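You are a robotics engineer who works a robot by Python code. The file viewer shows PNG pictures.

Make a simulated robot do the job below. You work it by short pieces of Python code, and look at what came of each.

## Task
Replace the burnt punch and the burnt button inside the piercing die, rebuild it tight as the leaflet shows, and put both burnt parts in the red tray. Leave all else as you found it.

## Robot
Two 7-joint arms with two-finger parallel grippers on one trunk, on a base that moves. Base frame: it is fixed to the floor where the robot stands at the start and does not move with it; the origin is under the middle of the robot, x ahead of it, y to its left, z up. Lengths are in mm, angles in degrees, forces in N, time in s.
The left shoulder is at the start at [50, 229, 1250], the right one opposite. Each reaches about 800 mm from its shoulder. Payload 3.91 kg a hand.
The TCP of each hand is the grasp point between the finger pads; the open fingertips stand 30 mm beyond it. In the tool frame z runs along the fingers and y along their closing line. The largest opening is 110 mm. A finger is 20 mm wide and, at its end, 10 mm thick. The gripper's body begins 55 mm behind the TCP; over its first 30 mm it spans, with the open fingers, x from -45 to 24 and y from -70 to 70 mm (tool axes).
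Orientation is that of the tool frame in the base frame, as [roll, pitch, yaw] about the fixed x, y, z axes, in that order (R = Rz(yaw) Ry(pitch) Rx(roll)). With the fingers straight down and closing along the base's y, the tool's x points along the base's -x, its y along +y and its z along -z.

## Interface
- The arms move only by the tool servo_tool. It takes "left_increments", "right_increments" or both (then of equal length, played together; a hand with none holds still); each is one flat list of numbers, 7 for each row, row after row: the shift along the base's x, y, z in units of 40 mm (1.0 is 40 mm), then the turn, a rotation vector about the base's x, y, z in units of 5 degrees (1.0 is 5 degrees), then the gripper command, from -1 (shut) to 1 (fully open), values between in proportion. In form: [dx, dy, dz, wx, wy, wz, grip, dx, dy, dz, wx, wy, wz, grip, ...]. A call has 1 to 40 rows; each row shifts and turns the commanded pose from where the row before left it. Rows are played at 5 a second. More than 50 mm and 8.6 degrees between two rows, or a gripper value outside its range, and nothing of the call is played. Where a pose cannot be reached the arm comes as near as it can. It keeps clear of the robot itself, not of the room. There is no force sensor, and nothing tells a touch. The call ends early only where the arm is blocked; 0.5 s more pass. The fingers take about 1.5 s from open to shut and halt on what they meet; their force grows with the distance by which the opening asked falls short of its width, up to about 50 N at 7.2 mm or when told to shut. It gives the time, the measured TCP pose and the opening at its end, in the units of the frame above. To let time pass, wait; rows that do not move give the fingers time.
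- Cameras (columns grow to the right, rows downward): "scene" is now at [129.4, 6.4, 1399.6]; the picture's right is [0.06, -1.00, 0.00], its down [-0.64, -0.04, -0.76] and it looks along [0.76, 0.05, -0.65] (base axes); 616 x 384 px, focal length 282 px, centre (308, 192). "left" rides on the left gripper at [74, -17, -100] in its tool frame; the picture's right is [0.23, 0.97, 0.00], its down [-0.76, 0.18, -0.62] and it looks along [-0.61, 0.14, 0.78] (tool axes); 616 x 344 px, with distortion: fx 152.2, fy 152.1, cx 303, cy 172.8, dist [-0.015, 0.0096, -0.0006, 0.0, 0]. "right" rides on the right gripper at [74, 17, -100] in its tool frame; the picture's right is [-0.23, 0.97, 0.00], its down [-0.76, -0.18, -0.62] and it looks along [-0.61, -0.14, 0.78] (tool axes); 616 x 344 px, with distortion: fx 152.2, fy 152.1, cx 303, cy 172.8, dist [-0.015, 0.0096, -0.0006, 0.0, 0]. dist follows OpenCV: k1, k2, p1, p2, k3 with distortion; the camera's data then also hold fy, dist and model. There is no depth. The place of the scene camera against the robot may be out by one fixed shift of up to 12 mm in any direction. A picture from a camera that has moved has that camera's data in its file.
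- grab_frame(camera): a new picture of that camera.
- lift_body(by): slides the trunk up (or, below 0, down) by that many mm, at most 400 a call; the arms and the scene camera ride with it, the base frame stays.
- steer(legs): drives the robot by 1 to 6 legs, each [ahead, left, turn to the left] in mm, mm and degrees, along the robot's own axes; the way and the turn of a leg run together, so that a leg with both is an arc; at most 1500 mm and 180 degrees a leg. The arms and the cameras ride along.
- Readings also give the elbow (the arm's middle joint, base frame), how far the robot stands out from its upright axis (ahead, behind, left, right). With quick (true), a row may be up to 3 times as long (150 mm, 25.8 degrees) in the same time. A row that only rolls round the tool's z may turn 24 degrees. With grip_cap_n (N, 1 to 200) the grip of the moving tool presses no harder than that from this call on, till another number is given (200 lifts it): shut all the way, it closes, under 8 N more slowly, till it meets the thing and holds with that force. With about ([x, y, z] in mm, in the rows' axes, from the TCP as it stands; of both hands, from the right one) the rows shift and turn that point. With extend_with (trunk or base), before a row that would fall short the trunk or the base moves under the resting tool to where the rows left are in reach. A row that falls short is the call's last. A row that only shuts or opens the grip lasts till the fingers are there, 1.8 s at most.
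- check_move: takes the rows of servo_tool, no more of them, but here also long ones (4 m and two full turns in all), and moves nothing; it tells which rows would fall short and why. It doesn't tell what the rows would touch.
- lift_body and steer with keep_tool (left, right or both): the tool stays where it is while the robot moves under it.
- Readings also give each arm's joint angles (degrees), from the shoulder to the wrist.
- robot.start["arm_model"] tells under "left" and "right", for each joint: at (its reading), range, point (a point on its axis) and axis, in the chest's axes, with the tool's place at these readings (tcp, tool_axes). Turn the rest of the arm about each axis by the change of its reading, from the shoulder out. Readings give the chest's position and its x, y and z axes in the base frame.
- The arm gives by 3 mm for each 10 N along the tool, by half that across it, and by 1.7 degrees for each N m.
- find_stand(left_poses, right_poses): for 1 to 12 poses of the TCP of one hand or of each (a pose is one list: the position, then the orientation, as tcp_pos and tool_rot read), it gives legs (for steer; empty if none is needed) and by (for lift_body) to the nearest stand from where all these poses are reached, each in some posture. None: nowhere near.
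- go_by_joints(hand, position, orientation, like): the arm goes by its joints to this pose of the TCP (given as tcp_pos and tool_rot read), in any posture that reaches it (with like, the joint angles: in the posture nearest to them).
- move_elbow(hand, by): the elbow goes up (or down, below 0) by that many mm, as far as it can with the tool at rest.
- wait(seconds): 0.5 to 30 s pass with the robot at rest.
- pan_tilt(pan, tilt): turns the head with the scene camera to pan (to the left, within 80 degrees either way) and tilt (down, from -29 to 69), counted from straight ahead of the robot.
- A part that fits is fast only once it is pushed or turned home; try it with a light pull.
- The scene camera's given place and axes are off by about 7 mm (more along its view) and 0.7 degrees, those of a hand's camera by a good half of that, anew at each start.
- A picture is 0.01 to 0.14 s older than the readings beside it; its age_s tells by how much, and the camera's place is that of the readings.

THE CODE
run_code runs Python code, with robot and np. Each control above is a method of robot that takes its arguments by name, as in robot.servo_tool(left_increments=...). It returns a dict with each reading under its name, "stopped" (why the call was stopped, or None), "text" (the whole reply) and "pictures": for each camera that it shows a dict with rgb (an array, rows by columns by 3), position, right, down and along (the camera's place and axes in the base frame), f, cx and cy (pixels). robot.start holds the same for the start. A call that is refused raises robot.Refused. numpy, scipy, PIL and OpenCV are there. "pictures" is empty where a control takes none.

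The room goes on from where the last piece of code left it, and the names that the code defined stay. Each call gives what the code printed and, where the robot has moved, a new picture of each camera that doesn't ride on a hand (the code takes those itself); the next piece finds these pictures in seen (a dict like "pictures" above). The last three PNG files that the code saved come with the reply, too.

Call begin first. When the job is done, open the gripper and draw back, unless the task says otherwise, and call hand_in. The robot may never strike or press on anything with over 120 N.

Request:
begin()

```text
The code runs in /workdir/runs/start0.
t: 0.0
left_tcp_pos: [274.7, 85.7, 1148.8]
left_tool_rot: [-180.0, 0.0, -180.0]
left_finger_gap: 109.7
left_joint angles: [163.5, 10.8, -138.6, 132.9, -27.2, 44.8, -121.0]
left_elbow: [152.1, 274.3, 1540.2]
right_tcp_pos: [329.7, -125.2, 1053.6]
right_tool_rot: [179.9, 0.1, -179.9]
right_finger_gap: 110.1
right_joint angles: [69.5, 39.9, -69.7, 129.2, -98.1, 105.0, -94.5]
right_elbow: [285.7, -414.5, 1168.9]
trunk travel left (down, up): [-470.0, 33.0]
robot x, y, heading: [-1.0, 5.3, -0.2]
stands out: [374.0, 295.0, 345.0, 480.0]
chest position: [0.5, 0.2, 1251.4]
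chest axes: [[1.0, 0.0, 0.0], [0.0, 1.0, 0.0], [0.0, 0.0, 1.0]]
head pan, tilt: [3.7, 40.2]
at 0 s; pictures: scene
```

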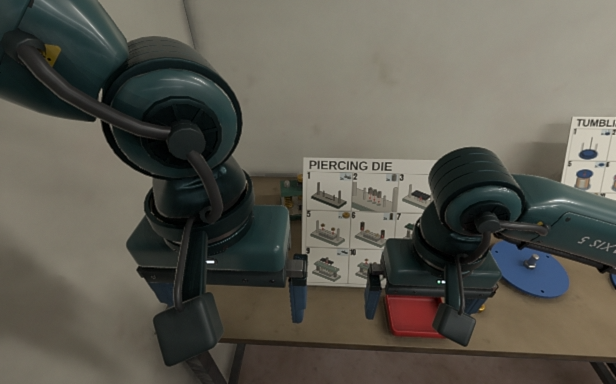

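```python
from PIL import Image
import json
print({k:(v if k not in('pictures','arm_model') else None) for k,v in robot.start.items()})
print(robot.start['arm_model'])
def save(p,name,s=2):
    im=Image.fromarray(p['rgb'])
    im=im.resize((im.width*s,im.height*s),Image.LANCZOS)
    im.save(name)
for c in ['left','right']:
    r=robot.grab_frame(camera=c)
    p=r['pictures'][c]
    print({k:v for k,v in p.items() if k!='rgb'})
    save(p,c+'.png')
r=robot.grab_frame(camera='scene');save(r['pictures']['scene'],'scene.png')
print(r.keys())
```

```text
{'stopped': None, 'text': 't: 0.0\nleft_tcp_pos: [274.7, 85.7, 1148.8]\nleft_tool_rot: [-180.0, 0.0, -180.0]\nleft_finger_gap: 109.7\nleft_joint angles: [163.5, 10.8, -138.6, 132.9, -27.2, 44.8, -121.0]\nleft_elbow: [152.1, 274.3, 1540.2]\nright_tcp_pos: [329.7, -125.2, 1053.6]\nright_tool_rot: [179.9, 0.1, -179.9]\nright_finger_gap: 110.1\nright_joint angles: [69.5, 39.9, -69.7, 129.2, -98.1, 105.0, -94.5]\nright_elbow: [285.7, -414.5, 1168.9]\ntrunk travel left (down, up): [-470.0, 33.0]\nrobot x, y, heading: [-1.0, 5.3, -0.2]\nstands out: [374.0, 295.0, 345.0, 480.0]\nchest position: [0.5, 0.2, 1251.4]\nchest axes: [[1.0, 0.0, 0.0], [0.0, 1.0, 0.0], [0.0, 0.0, 1.0]]\nhead pan, tilt: [3.7, 40.2]', 't': 0.0, 'left_tcp_pos': [274.7, 85.7, 1148.8], 'left_tool_rot': [-180.0, 0.0, -180.0], 'left_finger_gap': 109.7, 'left_joint angles': [163.5, 10.8, -138.6, 132.9, -27.2, 44.8, -121.0], 'left_elbow': [152.1, 274.3, 1540.2], 'right_tcp_pos': [329.7, -125.2, 1053.6], 'right_tool_rot': [179.9, 0.1, -179.9], 'right_finger_gap': 110.1, 'right_joint angles': [69.5, 39.9, -69.7, 129.2, -98.1, 105.0, -94.5], 'right_elbow': [285.7, -414.5, 1168.9], 'trunk travel left (down, up)': [-470.0, 33.0], 'robot x, y, heading': [-1.0, 5.3, -0.2],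 'stands out': [374.0, 295.0, 345.0, 480.0], 'chest position': [0.5, 0.2, 1251.4], 'chest axes': [[1.0, 0.0, 0.0], [0.0, 1.0, 0.0], [0.0, 0.0, 1.0]], 'head pan, tilt': [3.7, 40.2], 'pictures': None, 'arm_model': None}
{'left': {'at': [163.52, 10.8, -138.58, 132.85, -27.23, 44.78, -121.04], 'range': [[-66.0, 170.0], [-23.0, 147.0], [-147.0, 147.0], [2.0, 144.0], [-164.0, 164.0], [-115.0, 115.0], [-172.0, 172.0]], 'point': [[50.0, 164.6, 0.0], [50.0, 229.0, 0.0], [75.9, 246.4, 87.6], [151.5, 274.1, 290.1], [200.7, 210.0, 234.6], [274.8, 86.8, 89.8], [274.9, 86.8, 34.8]], 'axis': [[0.0, -1.0, 0.0], [-0.9589, 0.0, 0.2837], [-0.2787, -0.1874, -0.9419], [0.5946, 0.7366, -0.3225], [-0.3634, 0.6039, 0.7094], [0.8568, 0.5156, 0.0], [-0.0004, 0.0005, 1.0]], 'slides': [False, False, False, False, False, False, False], 'tcp': [274.9, 86.7, -100.2], 'tool_axes': [[-1.0, 0.0002, -0.0004], [0.0002, 1.0, -0.0005], [0.0004, -0.0005, -1.0]]}, 'right': {'at': [69.52, 39.86, -69.73, 129.15, -98.08, 104.97, -94.53], 'range': [[-66.0, 170.0], [-23.0, 147.0], [-147.0, 147.0], [2.0, 144.0], [-164.0, 164.0], [-115.0, 115.0], [-172.0, 172.0]], 'point': [[50.0, -164.6, 0.0], [50.0, -229.0, 0.0], [116.9, -288.6, -25.0], [286.6, -413.3, -81.0], [313.8, -321.7, -58.9], [329.4, -125.2, -6.2], [329.4, -125.2, -61.2]], 'axis': [[0.0, -1.0, 0.0], [-0.3498, 0.0, -0.9368], [0.7191, -0.6409, -0.2685], [0.1201, -0.266, 0.9565], [0.0767, 0.9631, 0.2581], [-0.9968, 0.0793, 0.0003], [-0.0003, -0.0001, -1.0]], 'slides': [False, False, False, False, False, False, False], 'tcp': [329.4, -125.2, -196.2], 'tool_axes': [[-1.0, 0.0003, 0.0003], [0.0003, 1.0, -0.0001], [-0.0003, -0.0001, -1.0]]}}
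{'position': array([ 201.8,   69.5, 1250.7]), 'right': array([-2.271e-01,  9.739e-01,  6.000e-04]), 'down': array([0.7611, 0.1771, 0.624 ]), 'along': array([ 0.6076,  0.1422, -0.7814]), 'f': 152.2, 'cx': 303.0, 'cy': 172.8, 'fy': 152.1, 'dist': array([-0.015 ,  0.0096, -0.0006,  0.    ,  0.    ]), 'model': 'radial', 'age_s': 0.113}
{'position': array([ 255.8, -108.6, 1155.3]), 'right': array([2.269e-01, 9.739e-01, 3.000e-04]), 'down': array([ 0.7616, -0.1776,  0.6233]), 'along': array([ 0.6071, -0.1413, -0.782 ]), 'f': 152.2, 'cx': 303.0, 'cy': 172.8, 'fy': 152.1, 'dist': array([-0.015 ,  0.0096, -0.0006,  0.    ,  0.    ]), 'model': 'radial', 'age_s': 0.102}
dict_keys(['stopped', 'text', 'taken', 'pictures'])
at 0 s; pictures: left.png, right.png, scene.png
```

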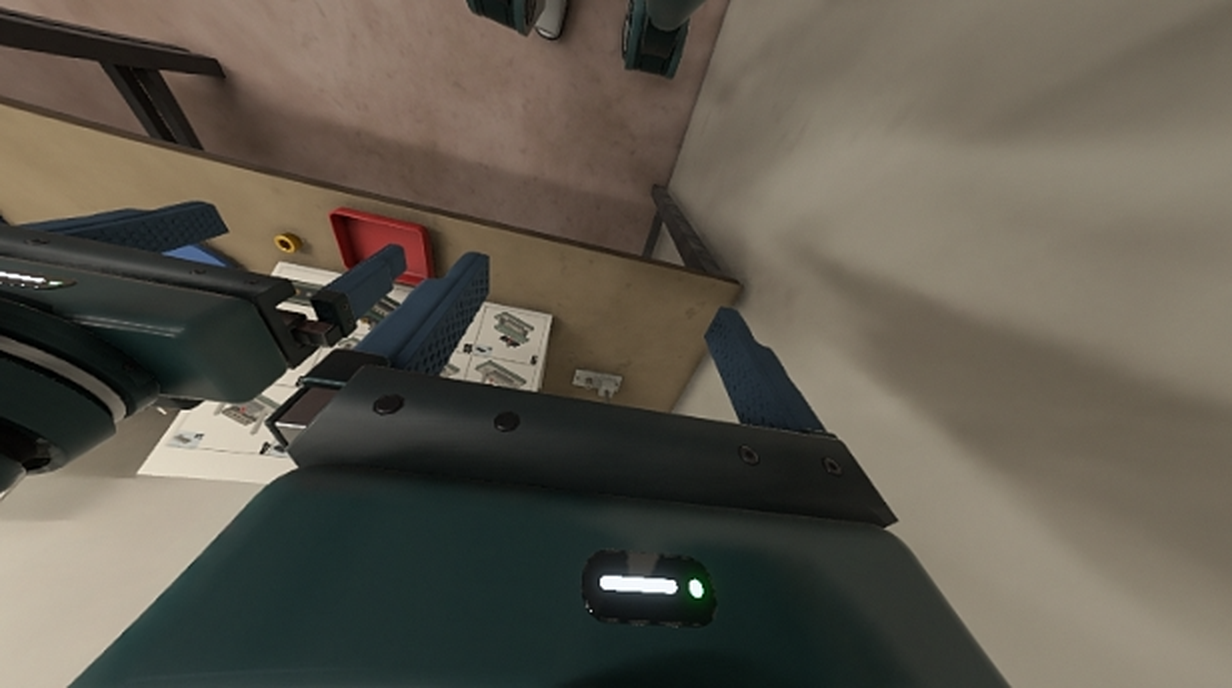

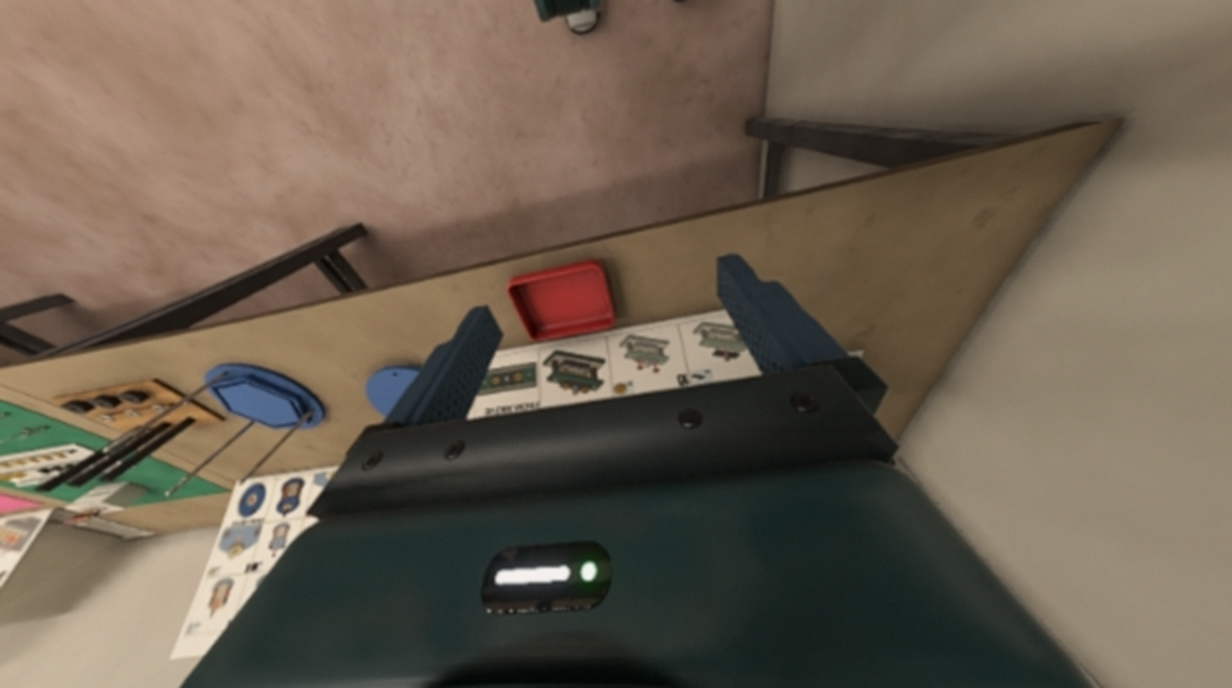

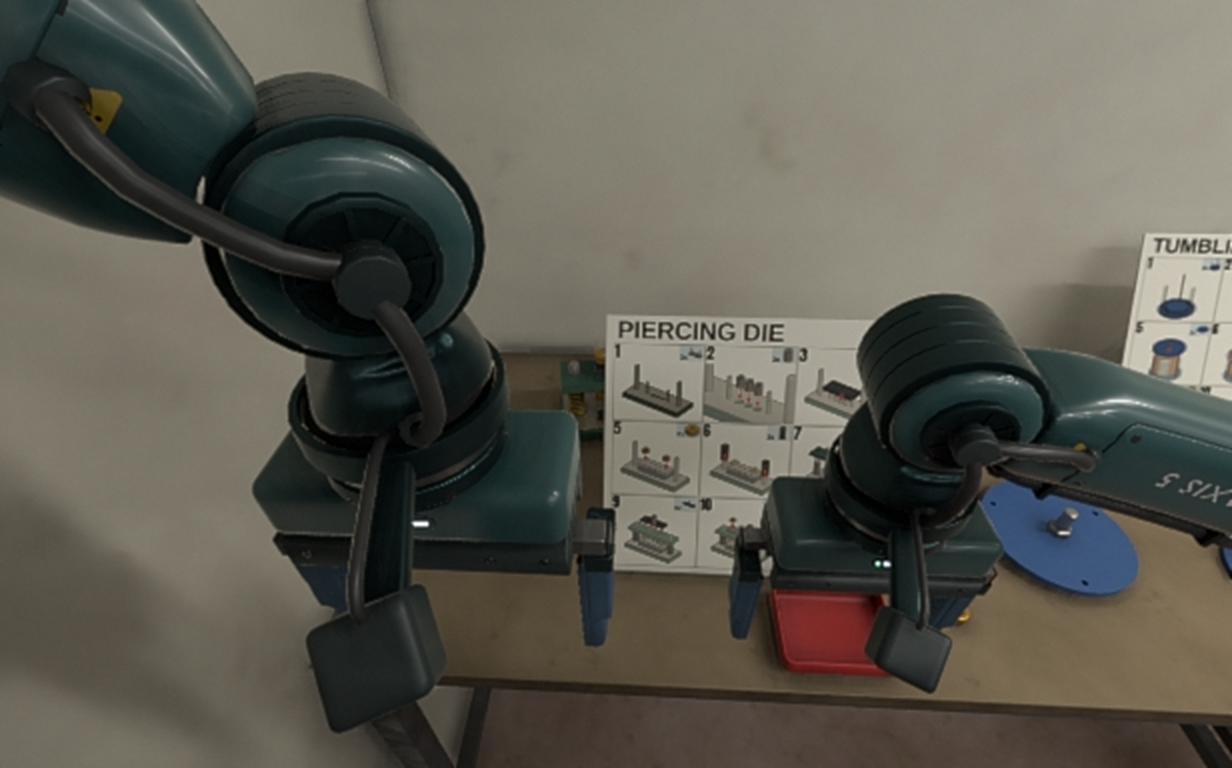

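```python
def ray(p,u,v):
    x=(u-p['cx'])/p['f']; y=(v-p['cy'])/p.get('fy',p['f'])
    if 'dist' in p and p['dist'] is not None:
        import cv2
        K=np.array([[p['f'],0,p['cx']],[0,p.get('fy',p['f']),p['cy']],[0,0,1]])
        x,y=cv2.undistortPoints(np.array([[[u,v]]],float),K,np.array(p['dist'],float))[0,0]
    d=x*np.array(p['right'])+y*np.array(p['down'])+np.array(p['along'])
    return np.array(p['position'],float),d/np.linalg.norm(d)
def onz(p,u,v,z):
    o,d=ray(p,u,v); return o+d*(z-o[2])/d[2]
def snap(c):
    return robot.grab_frame(camera=c)['pictures'][c]
ims=[]
P={}
for pan,tilt in [(-45,40),(-80,30),(60,50),(-30,65)]:
    robot.pan_tilt(pan=pan,tilt=tilt)
    p=snap('scene');P[pan]=p;ims.append(p['rgb'])
Image.fromarray(np.vstack([np.hstack(ims[:2]),np.hstack(ims[2:])])).save('around.png')
robot.pan_tilt(pan=0,tilt=40)
```

```text
at 9 s; pictures: scene, around.png
```

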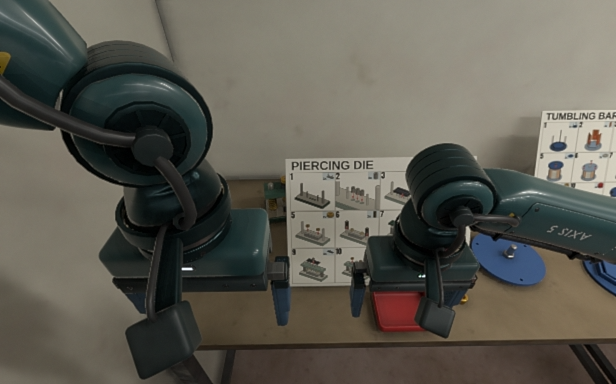

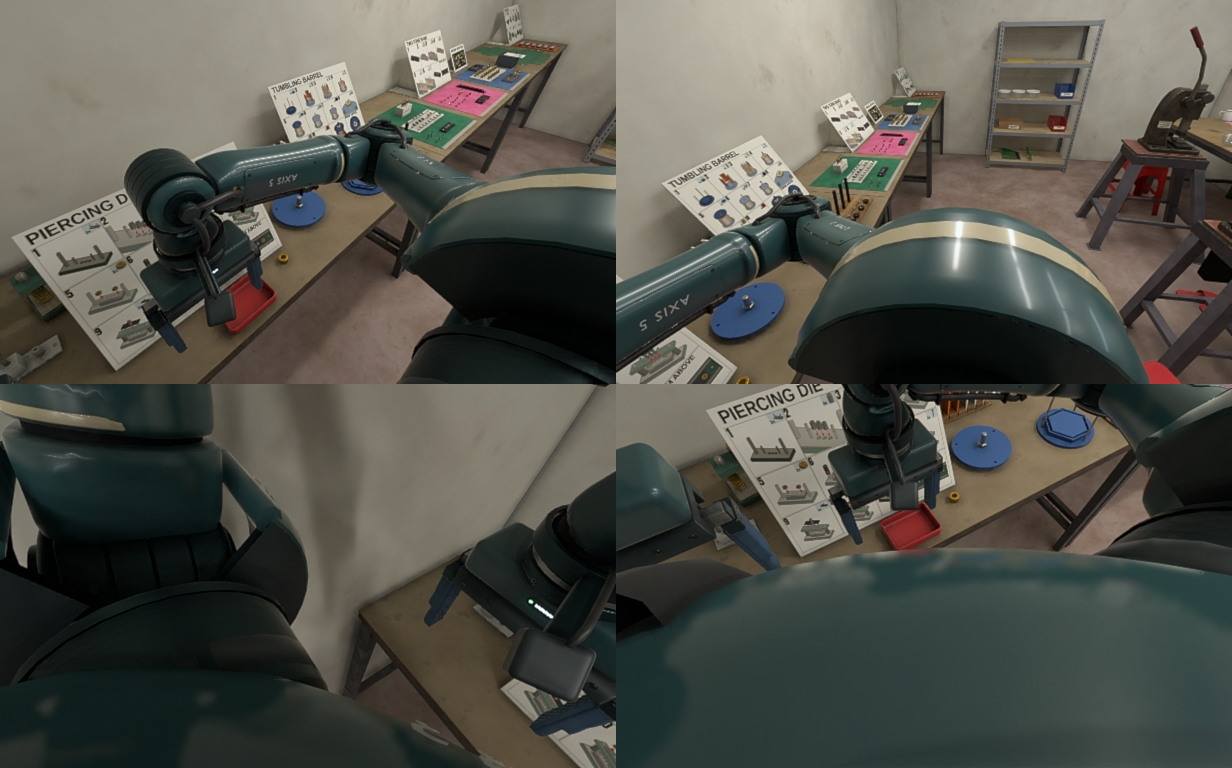

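```python
from scipy.spatial.transform import Rotation as Rot
S={}
def upd(r):
    for k,v in r.items():
        if k not in('pictures','text'): S[k]=v
    return r
upd(robot.start)
GR={'left':1.0,'right':1.0}
def R_of(rpy): return Rot.from_euler('xyz',rpy,degrees=True)
def pose(h): return np.array(S[h+'_tcp_pos'],float),R_of(S[h+'_tool_rot'])
def rows_to(h,pos=None,R=None,grip=None,step=30,rstep=6,n=None,p0=None,R0=None):
    pp,RR=pose(h)
    if p0 is None:p0=pp
    if R0 is None:R0=RR
    pos=p0 if pos is None else np.array(pos,float)
    R=R0 if R is None else (R if isinstance(R,Rot) else R_of(R))
    d=pos-p0; w=(R*R0.inv()).as_rotvec(degrees=True)
    if n is None: n=int(max(1,np.ceil(np.linalg.norm(d)/step),np.ceil(np.linalg.norm(w)/rstep)))
    g=GR[h] if grip is None else grip
    return [list(d/n/40)+list(w/n/5)+[g] for i in range(n)]
def play(h,rows,**kw):
    r=None
    for i in range(0,len(rows),40):
        fl=[float(x) for row in rows[i:i+40] for x in row]
        r=upd(robot.servo_tool(**{h+'_increments':fl},**kw))
        GR[h]=rows[min(i+39,len(rows)-1)][6]
        if r['stopped']: print('STOPPED',r['stopped']); break
    return r
def st(h): print(h,S[h+'_tcp_pos'],S[h+'_tool_rot'],'gap',S[h+'_finger_gap'],'J',S[h+'_joint angles'],'elb',S[h+'_elbow'],'t',S['t'])
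def move(h,pos=None,R=None,grip=None,step=30,rstep=6,n=None,**kw):
    r=play(h,rows_to(h,pos,R,grip,step,rstep,n),**kw); return r
def chk(h,pos=None,R=None):
    rows=rows_to(h,pos,R,step=40,rstep=8)
    return robot.check_move(**{h+'_increments':[float(x) for row in rows for x in row]})['text']
print(chk('right',[300,-380,1100]))
move('right',[300,-380,1100]);st('right')
robot.pan_tilt(pan=-8,tilt=40)
p=snap('scene');save(p,'scene.png',2)
```

```text
every row is in reach
right [298.9, -379.0, 1101.2] [179.8, 0.1, -179.9] gap 110.1 J [69.5, 94.7, -61.2, 130.0, -83.2, 95.2, -144.0] elb [46.5, -536.7, 1260.6] t 11.3
at 12 s; pictures: scene, scene.png
```

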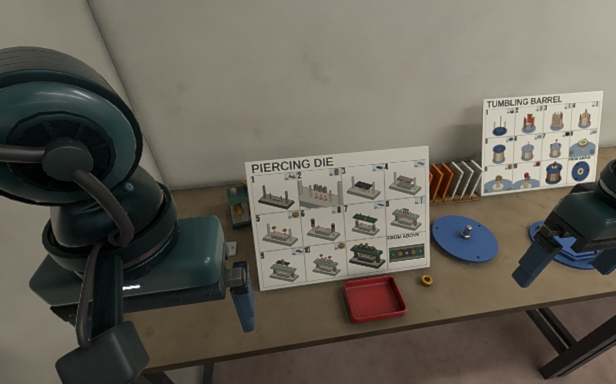

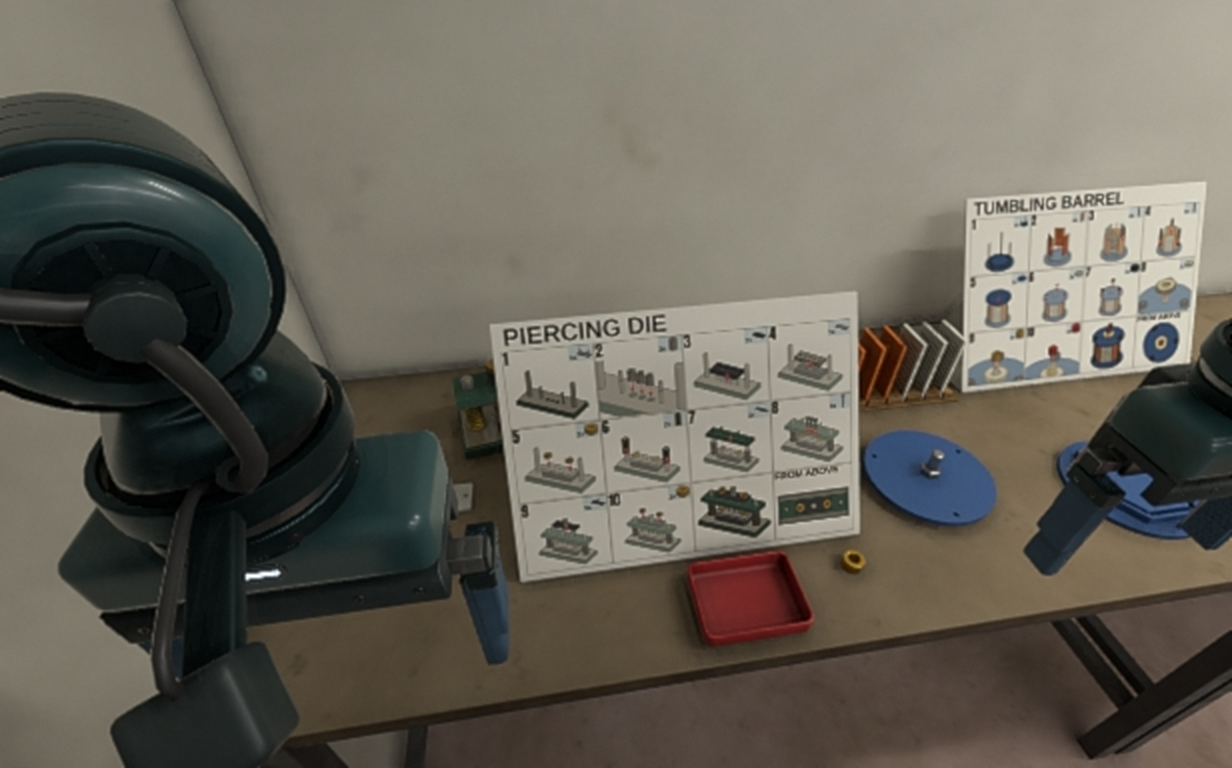

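```python
def tri(*obs):
    A=np.zeros((3,3));b=np.zeros(3);rs=[]
    for p,u,v in obs:
        o,d=ray(p,u,v);M=np.eye(3)-np.outer(d,d);A+=M;b+=M@o;rs.append((o,M))
    X=np.linalg.solve(A,b)
    return X.round(1),[round(float(np.linalg.norm(M@(X-o))),1) for o,M in rs]
def proj(p,X):
    X=np.atleast_2d(np.array(X,float))-np.array(p['position'])
    c=np.stack([X@p['right'],X@p['down'],X@p['along']],1)
    x=c[:,0]/c[:,2];y=c[:,1]/c[:,2]
    if 'dist' in p:
        k1,k2,p1,p2,k3=p['dist'];r2=x*x+y*y;f=1+k1*r2+k2*r2*r2+k3*r2**3
        x,y=x*f+2*p1*x*y+p2*(r2+2*x*x),y*f+p1*(r2+2*y*y)+2*p2*x*y
    return np.stack([x*p['f']+p['cx'],y*p.get('fy',p['f'])+p['cy']],1)
ps0=p
pr=snap('right');pl=snap('left')
save(pr,'right.png');save(pl,'left.png')
```

```text
at 12 s; pictures: right.png, left.png
```

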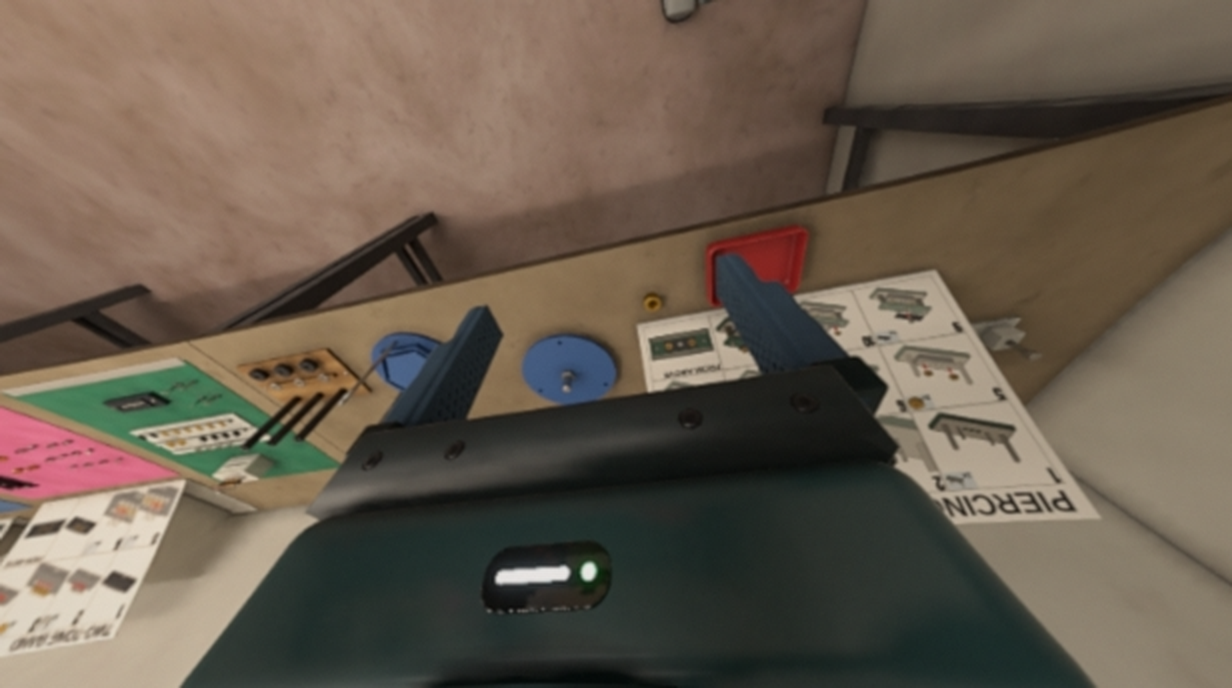

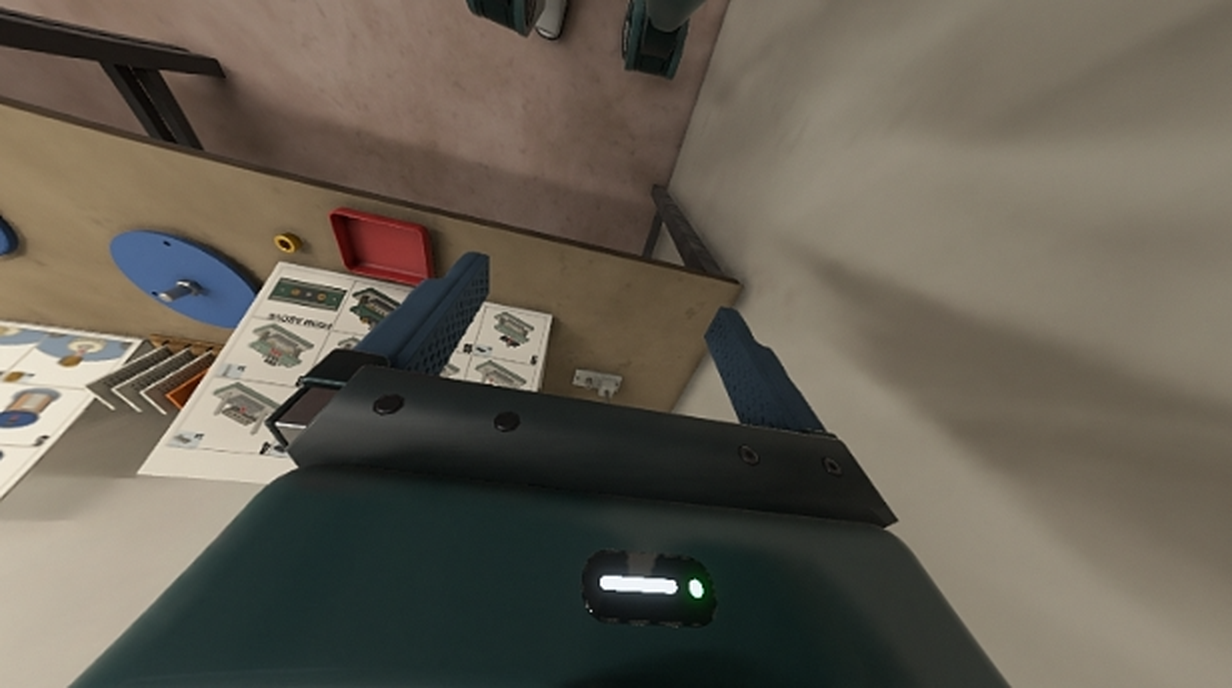

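```python
print('ring',tri((ps0,853/2,558/2),(pr,653/2,302/2),(pl,287/2,243/2)))
print('leaf BL',tri((ps0,520/2,582/2),(pr,936/2,270/2),(pl,552/2,315/2)))
print('leaf BR',tri((ps0,860/2,534/2),(pr,637/2,324/2),(pl,279/2,262/2)))
print('leaf TL',tri((ps0,490/2,324/2),(pr,1101/2,518/2)))
print('leaf TR',tri((ps0,857/2,292/2),(pl,138/2,473/2)))
z=745
for nm,(pp,u,v) in dict(benchcorner=(pl,740/2,283/2),back=(ps0,335/2,380/2),front1=(ps0,290/2,738/2),front2=(ps0,1200/2,588/2),die=(ps0,467/2,458/2),grey=(pl,597/2,380/2)).items():
    print(nm,[onz(pp,u,v,z).round() for z in (740,780)])
```

```text
ring (array([ 463.8, -346.8,  810.6]), [1.9, 0.6, 1.3])
leaf BL (array([501.8,  45.3, 803. ]), [7.7, 5.0, 2.8])
leaf BR (array([ 501.6, -376.3,  803.6]), [2.5, 0.8, 1.9])
leaf TL (array([ 660.1,   49. , 1057.9]), [6.3, 6.3])
leaf TR (array([ 633.6, -357.6, 1072. ]), [1.0, 1.0])
benchcorner [array([399., 370., 740.]), array([383., 347., 780.])]
back [array([989., 386., 740.]), array([936., 362., 780.])]
front1 [array([386., 292., 740.]), array([370., 274., 780.])]
front2 [array([ 403., -802.,  740.]), array([ 386., -754.,  780.])]
die [array([759., 134., 740.]), array([721., 125., 780.])]
grey [array([705., 165., 740.]), array([666., 158., 780.])]
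at 12 s; pictures: none, as the robot has not moved
```

```python
for u,v in [(1125-616,322),(1165-616,378),(1092-616,250),(1172-616,295)]:
    print(onz(P[-80],u,v,0).round())
ims=[]
for pan,tilt in [(-80,55),(-55,60)]:
    robot.pan_tilt(pan=pan,tilt=tilt)
    p=snap('scene');P[(pan,tilt)]=p;ims.append(p['rgb'])
Image.fromarray(np.hstack(ims[:2])).save('around.png')
robot.pan_tilt(pan=0,tilt=40)
```

```text
[ -887. -1288.     0.]
[ -945. -1001.     0.]
[ -905. -1895.     0.]
[-1253. -1540.     0.]
at 17 s; pictures: scene, around.png
```

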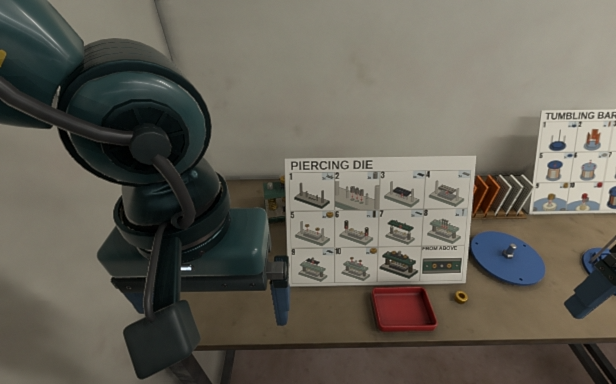

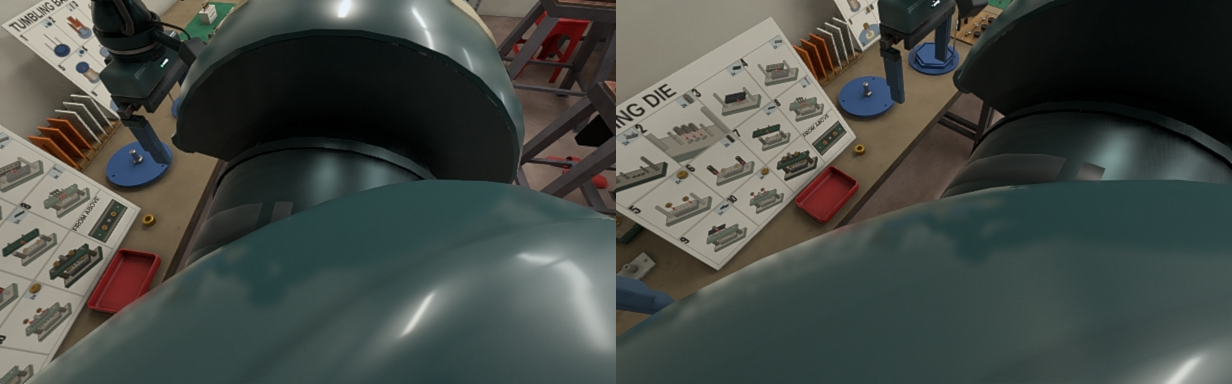

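```python
r=upd(robot.steer(legs=[[0,-200,0]]));print(r['text'])
```

```text
t: 19.6
left_tcp_pos: [274.7, -111.1, 1150.0]
left_tool_rot: [-180.0, 0.0, 179.9]
left_finger_gap: 109.7
left_joint angles: [163.6, 10.9, -138.5, 132.8, -27.1, 45.1, -121.1]
left_elbow: [151.6, 75.3, 1539.7]
right_tcp_pos: [298.7, -577.5, 1101.4]
right_tool_rot: [179.9, 0.1, 180.0]
right_finger_gap: 110.1
right_joint angles: [69.5, 94.6, -61.2, 130.1, -83.3, 95.4, -143.8]
right_elbow: [43.9, -737.5, 1262.8]
trunk travel left (down, up): [-469.0, 34.0]
robot x, y, heading: [-2.1, -194.8, -0.1]
stands out: [347.0, 295.0, 346.0, 602.0]
chest position: [1.1, -197.8, 1247.2]
chest axes: [[1.0, -0.0016, 0.0], [0.0016, 1.0, -0.0006], [0.0, 0.0006, 1.0]]
head pan, tilt: [-0.1, 40.0]
at 20 s; pictures: scene
```

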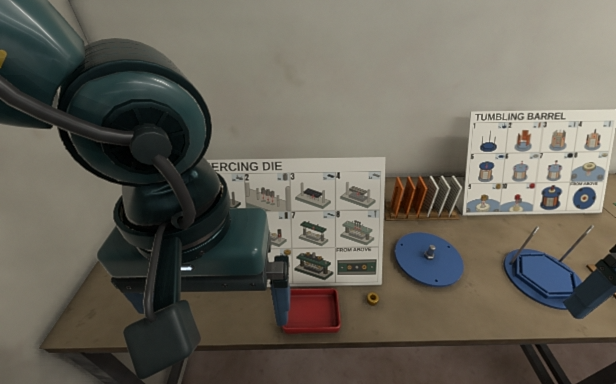

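```python
DOWN=R_of([180,0,180])
def pitched(a,yaw=0): # fingers tilted forward by a degrees
    return Rot.from_euler('z',yaw,degrees=True)*Rot.from_euler('y',-a,degrees=True)*DOWN
print(pitched(20).as_matrix().round(2))
print(chk('left',[680,80,1170],pitched(15)))
move('left',[450,40,1170],pitched(10));st('left')
move('left',[680,80,1170],pitched(15));st('left')
pl=snap('left');save(pl,'left.png')
```

```text
[[-0.94  0.    0.34]
 [ 0.    1.    0.  ]
 [-0.34  0.   -0.94]]
every row is in reach
left [450.4, 38.4, 1169.2] [179.9, 9.9, 179.8] gap 109.7 J [132.5, 50.3, -123.3, 109.9, -73.1, 77.0, -128.5] elb [212.8, 259.7, 1384.0] t 21.8
left [678.5, 79.6, 1171.3] [-180.0, 15.2, -180.0] gap 109.7 J [108.1, 21.8, -115.4, 37.5, -68.7, 77.7, -167.0] elb [333.8, 129.7, 1331.0] t 24.0
at 24 s; pictures: scene, left.png
```

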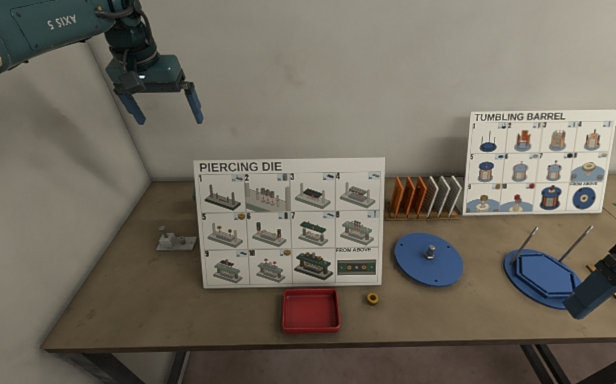

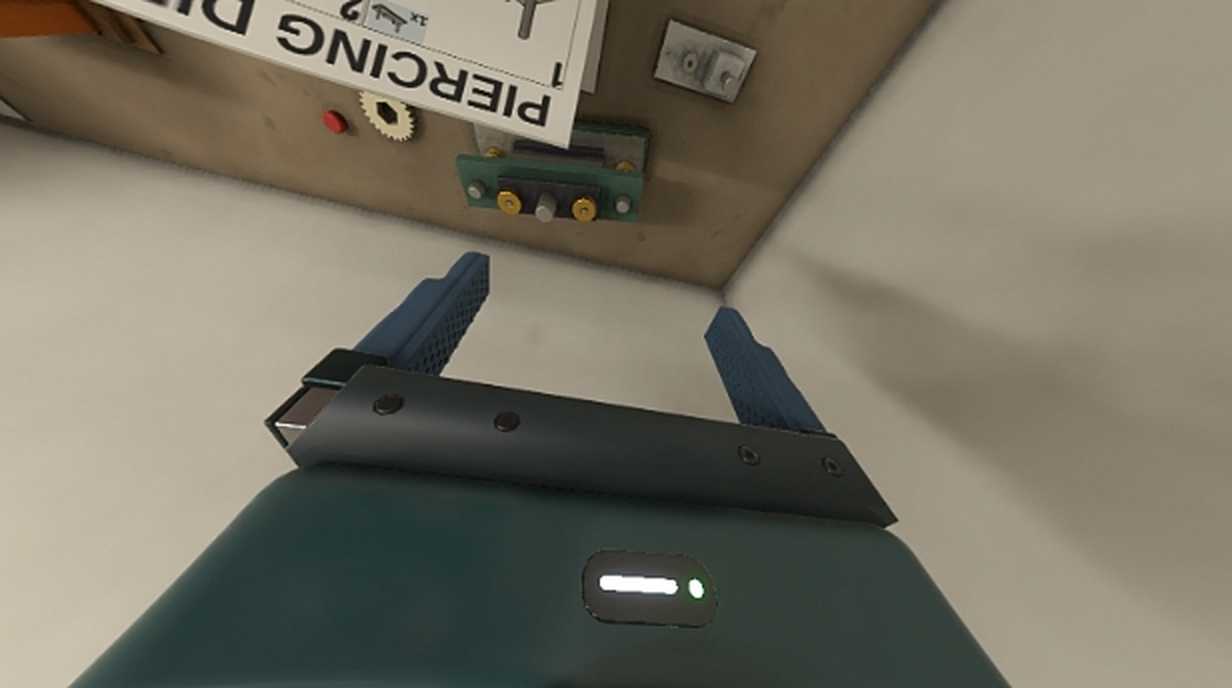

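```python
import cv2
from PIL import ImageDraw
def ortho(p,O,ex,ey,w,h,s):
    # O = top-left corner, ex right, ey down, w,h in mm, s px/mm
    uu,vv=np.meshgrid(np.arange(int(w*s))/s,np.arange(int(h*s))/s)
    X=np.array(O,float)+uu.reshape(-1,1)*np.array(ex,float)+vv.reshape(-1,1)*np.array(ey,float)
    uv=proj(p,X).astype(np.float32)
    front=((X-np.array(p['position']))@np.array(p['along']))>5
    uv[~front]=-10
    return cv2.remap(p['rgb'],uv[:,0].reshape(uu.shape),uv[:,1].reshape(uu.shape),cv2.INTER_CUBIC)
def top(p,x0,x1,y0,y1,z,s=2,grid=50,name=None):
    im=Image.fromarray(ortho(p,[x1,y1,z],[0,-1,0],[-1,0,0],y1-y0,x1-x0,s))
    if grid:
        d=ImageDraw.Draw(im)
        for x in range(int(np.ceil(x0/grid)*grid),int(x1)+1,grid):
            for y in range(int(np.ceil(y0/grid)*grid),int(y1)+1,grid):
                u,v=(y1-y)*s,(x1-x)*s
                d.line([u-3,v,u+3,v],fill=(0,255,255));d.line([u,v-3,u,v+3],fill=(0,255,255))
            d.text((2,(x1-x)*s),str(x),fill=(255,255,0))
        for y in range(int(np.ceil(y0/grid)*grid),int(y1)+1,grid):
            d.text(((y1-y)*s,2),str(y),fill=(255,255,0))
    if name: im.save(name)
    return im
top(pl,520,960,-300,380,802,2,name='top.png')
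pl1=pl
ps1=seen['scene']
```

```text
at 24 s; pictures: top.png
```

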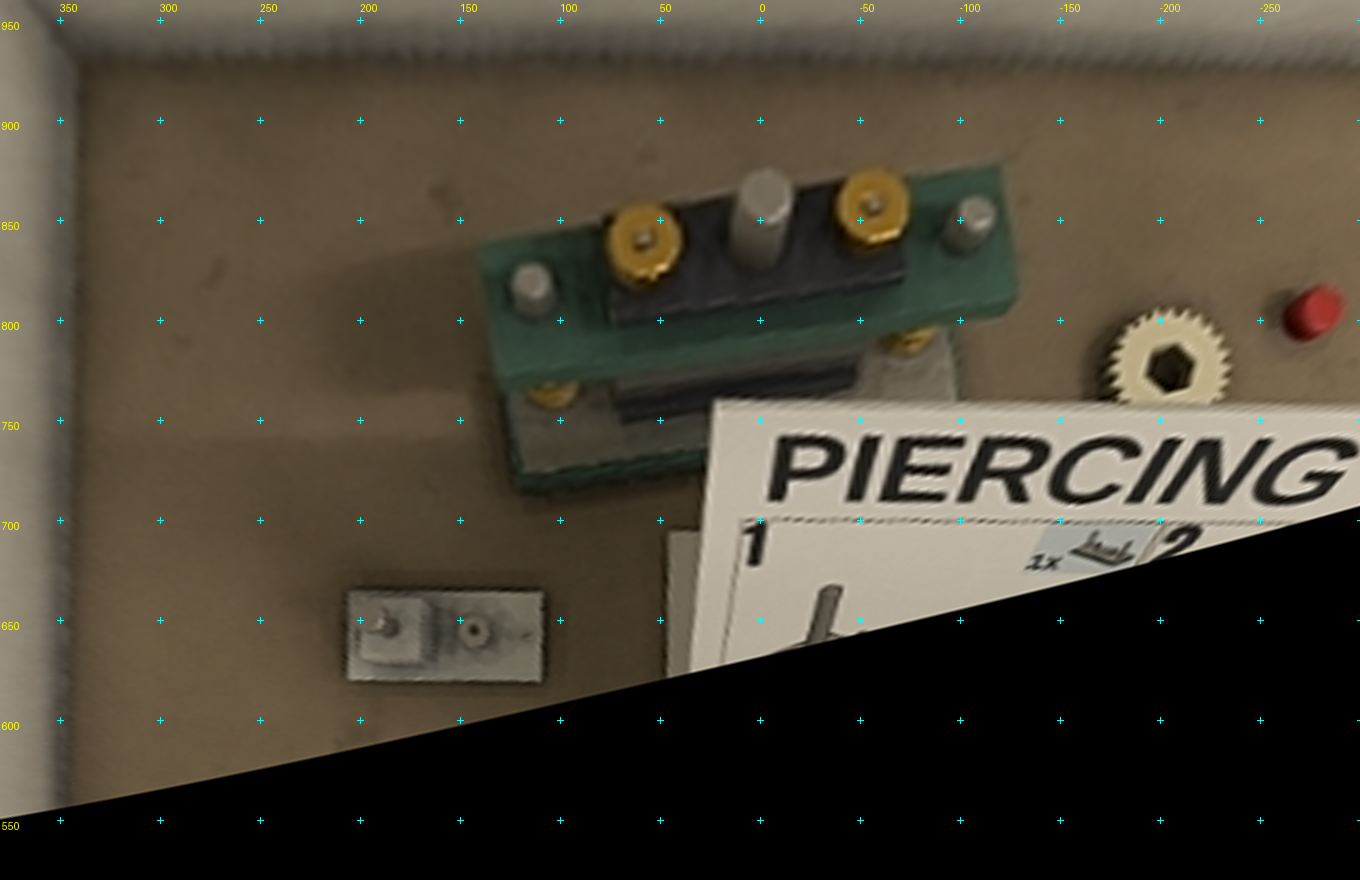

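```python
print('TL',tri((pl1,570/2,147/2),(ps1,193.5,160),(ps0,245,162)))
move('left',[560,0,1170],pitched(25));st('left')
r=upd(robot.steer(legs=[[-60,-120,0]]));st('left');print(S['robot x, y, heading'])
print(chk('left',[500,-60,1060],pitched(55)))
```

```text
TL (array([ 655.7,   50.5, 1053.9]), [3.8, 3.4, 0.4])
left [562.4, 0.0, 1170.3] [-180.0, 24.9, -179.7] gap 109.7 J [125.8, 37.1, -123.7, 94.9, -83.0, 62.7, -126.0] elb [266.1, 200.3, 1391.4] t 25.5
left [503.2, -119.2, 1170.0] [-179.9, 24.8, -179.8] gap 109.7 J [125.7, 37.0, -123.6, 94.7, -82.8, 62.8, -126.4] elb [205.5, 82.5, 1391.6] t 27.5
[-58.2, -317.6, -0.2]
every row is in reach
at 28 s; pictures: scene
```

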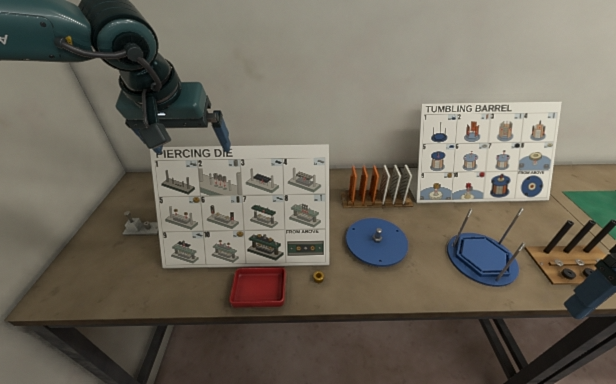

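```python
LB=np.array([502,49,803.]);LU=np.array([0.517,0,0.856]);LN=np.array([-0.856,0,0.517])
CAMT={'left':np.array([74,-17,-100.]),'right':np.array([74,17,-100.])}
def leafpose(y,s,d=168,a=52,h='left'):
    R=pitched(a)
    C=LB+LU*(s-18)+LN*d; C[1]=y
    T=C-R.apply(CAMT[h])
    tip=T+R.apply([-10,0,30])
    return T,R,(tip-LB)@LN
LP={}
def shoot(i,j):
    y=-8-102*j; s=[220,135,50][i]
    T,R,c=leafpose(y,s)
    move('left',T,R)
    p=snap('left');LP[i,j]=p
    return c
def cell(i,j,sc=5):
    y=-8-102*j; s=[220,135,50][i]
    O=LB+LU*(s+52);O[1]=y+60
    return ortho(LP[i,j],O,[0,-1,0],-LU,120,104,sc)
print(leafpose(-8,220))
for j in range(4):
    shoot(0,j);st('left')
Image.fromarray(np.vstack([np.hstack([cell(0,0),cell(0,1)]),np.hstack([cell(0,2),cell(0,3)])])).save('row0.png')
save(LP[0,3],'left.png')
```

```text
(array([ 586.98602453,    9.        , 1059.51464823]), Rotation.from_matrix(array([[-6.15661475e-01, -2.11066992e-17,  7.88010754e-01],
                            [ 1.22464680e-16,  1.00000000e+00,  1.22464680e-16],
                            [-7.88010754e-01,  1.71900270e-16, -6.15661475e-01]])), np.float64(28.888963867823065))
left [587.3, 7.8, 1058.1] [-179.7, 51.8, -179.5] gap 109.7 J [103.5, 51.9, -123.3, 89.2, -133.6, 32.5, -109.7] elb [191.4, 143.7, 1288.3] t 29.4
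left [586.9, -91.1, 1060.1] [179.5, 52.3, 179.4] gap 109.7 J [99.9, 41.6, -117.4, 92.5, -140.1, 44.5, -98.5] elb [231.7, 104.5, 1281.2] t 30.6
left [585.2, -195.9, 1059.0] [-179.7, 51.8, -179.9] gap 109.7 J [96.9, 27.2, -114.0, 88.5, -139.8, 53.1, -91.7] elb [273.8, 36.9, 1278.4] t 31.8
left [587.5, -296.1, 1058.9] [-179.8, 52.3, -179.5] gap 109.7 J [94.5, 11.2, -111.1, 78.2, -137.8, 59.2, -89.2] elb [298.2, -46.1, 1269.7] t 33.0
at 33 s; pictures: scene, row0.png, left.png
```

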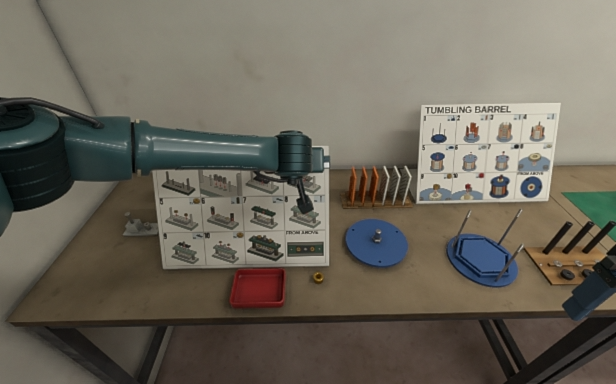

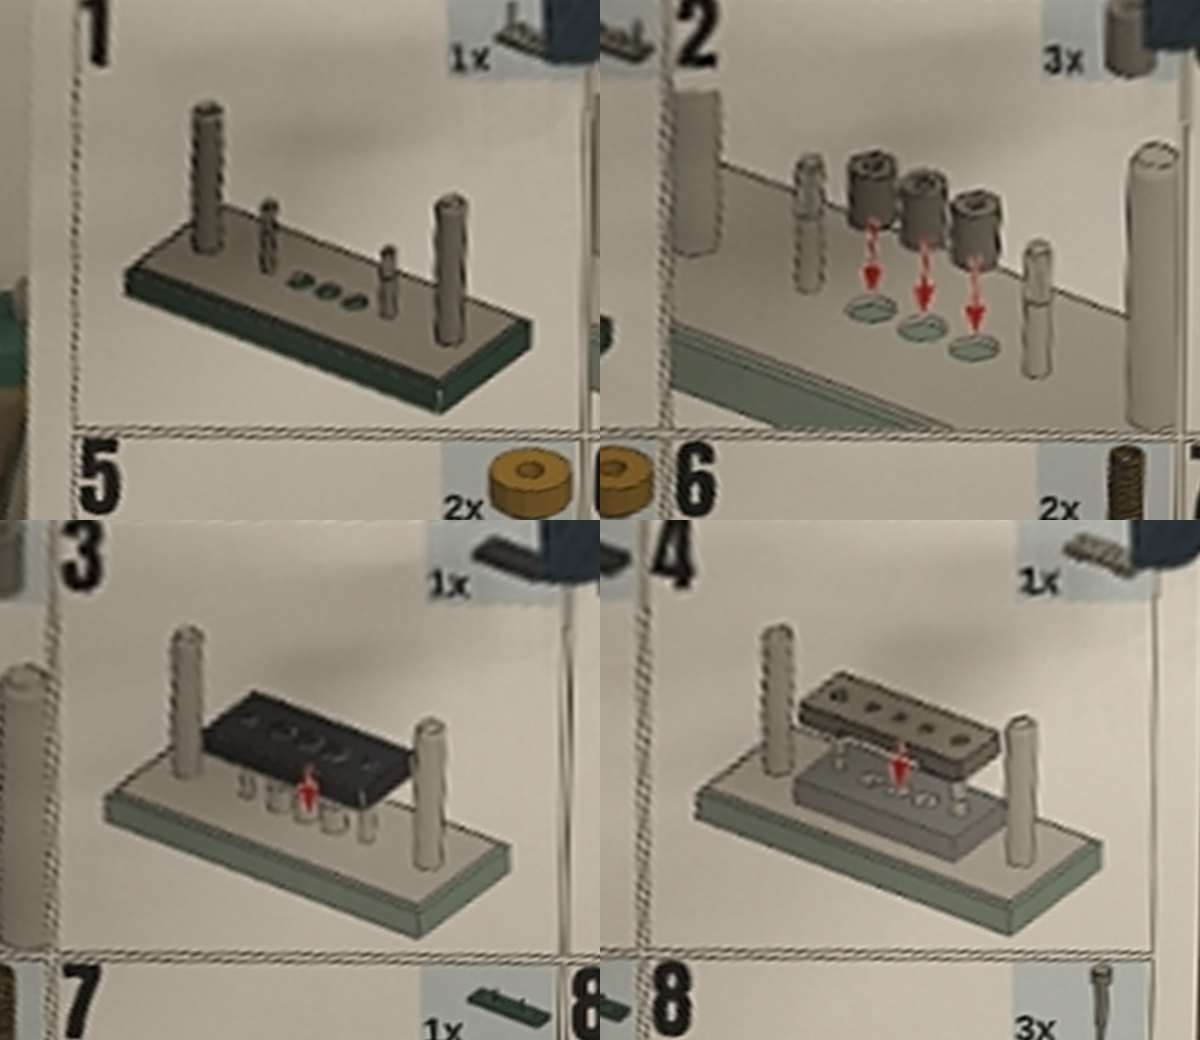

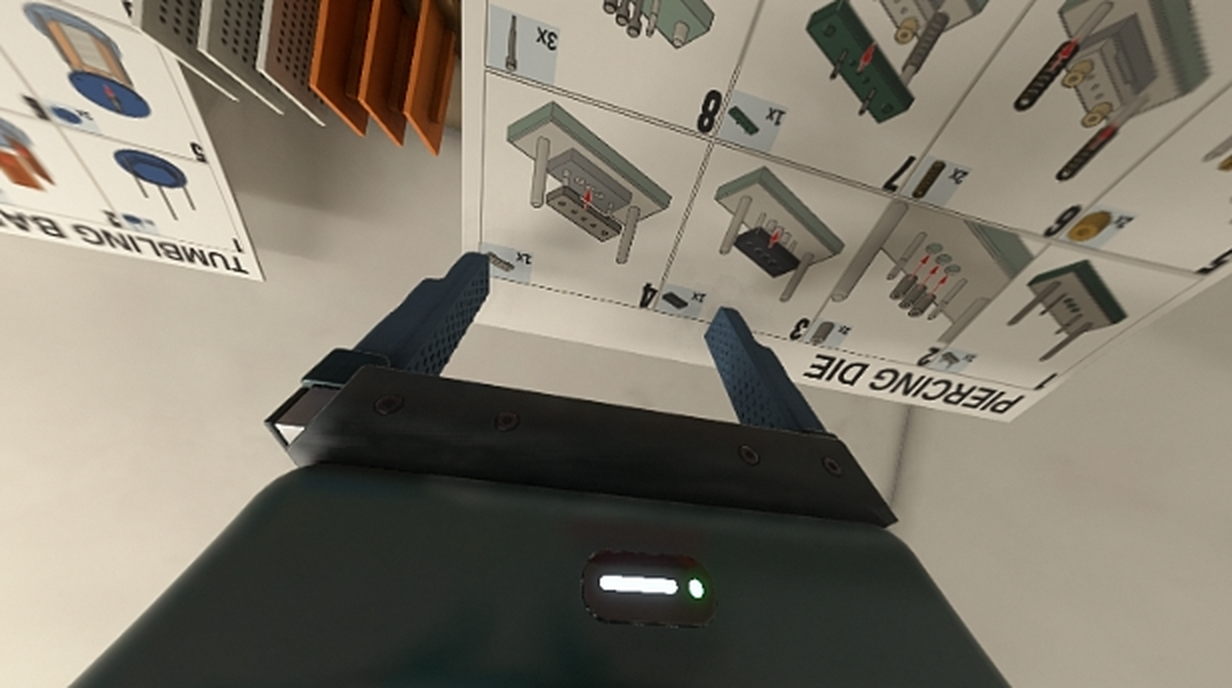

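```python
def shoot(i,j):
    y=-8-102*j; s=[220,135,50][i]
    T,R,c=leafpose(y,s+30)
    move('left',T,R)
    p=snap('left');LP[i,j]=p
def cell(i,j,sc=6):
    y=-10-102*j; s=[228,142,56][i]
    O=LB+LU*(s+50);O[1]=y+56
    return ortho(LP[i,j],O,[0,-1,0],-LU,112,100,sc)
for j in [3,2,1,0]: shoot(1,j)
st('left')
for j in [0,1,2,3]: shoot(2,j)
st('left')
for i in (1,2):
    Image.fromarray(np.vstack([np.hstack([cell(i,0),cell(i,1)]),np.hstack([cell(i,2),cell(i,3)])])).save(f'row{i}.png')
```

```text
left [559.1, 9.0, 1012.3] [-179.9, 52.0, -179.6] gap 109.7 J [97.7, 54.7, -123.3, 93.7, -148.0, 33.0, -98.1] elb [184.4, 154.9, 1262.6] t 37.5
left [516.3, -83.7, 941.0] [-180.0, 51.1, 180.0] gap 109.7 J [69.9, 49.3, -99.1, 99.7, -164.3, 49.8, -94.3] elb [193.5, 130.1, 1175.3] t 41.2
at 41 s; pictures: scene, row1.png, row2.png
```

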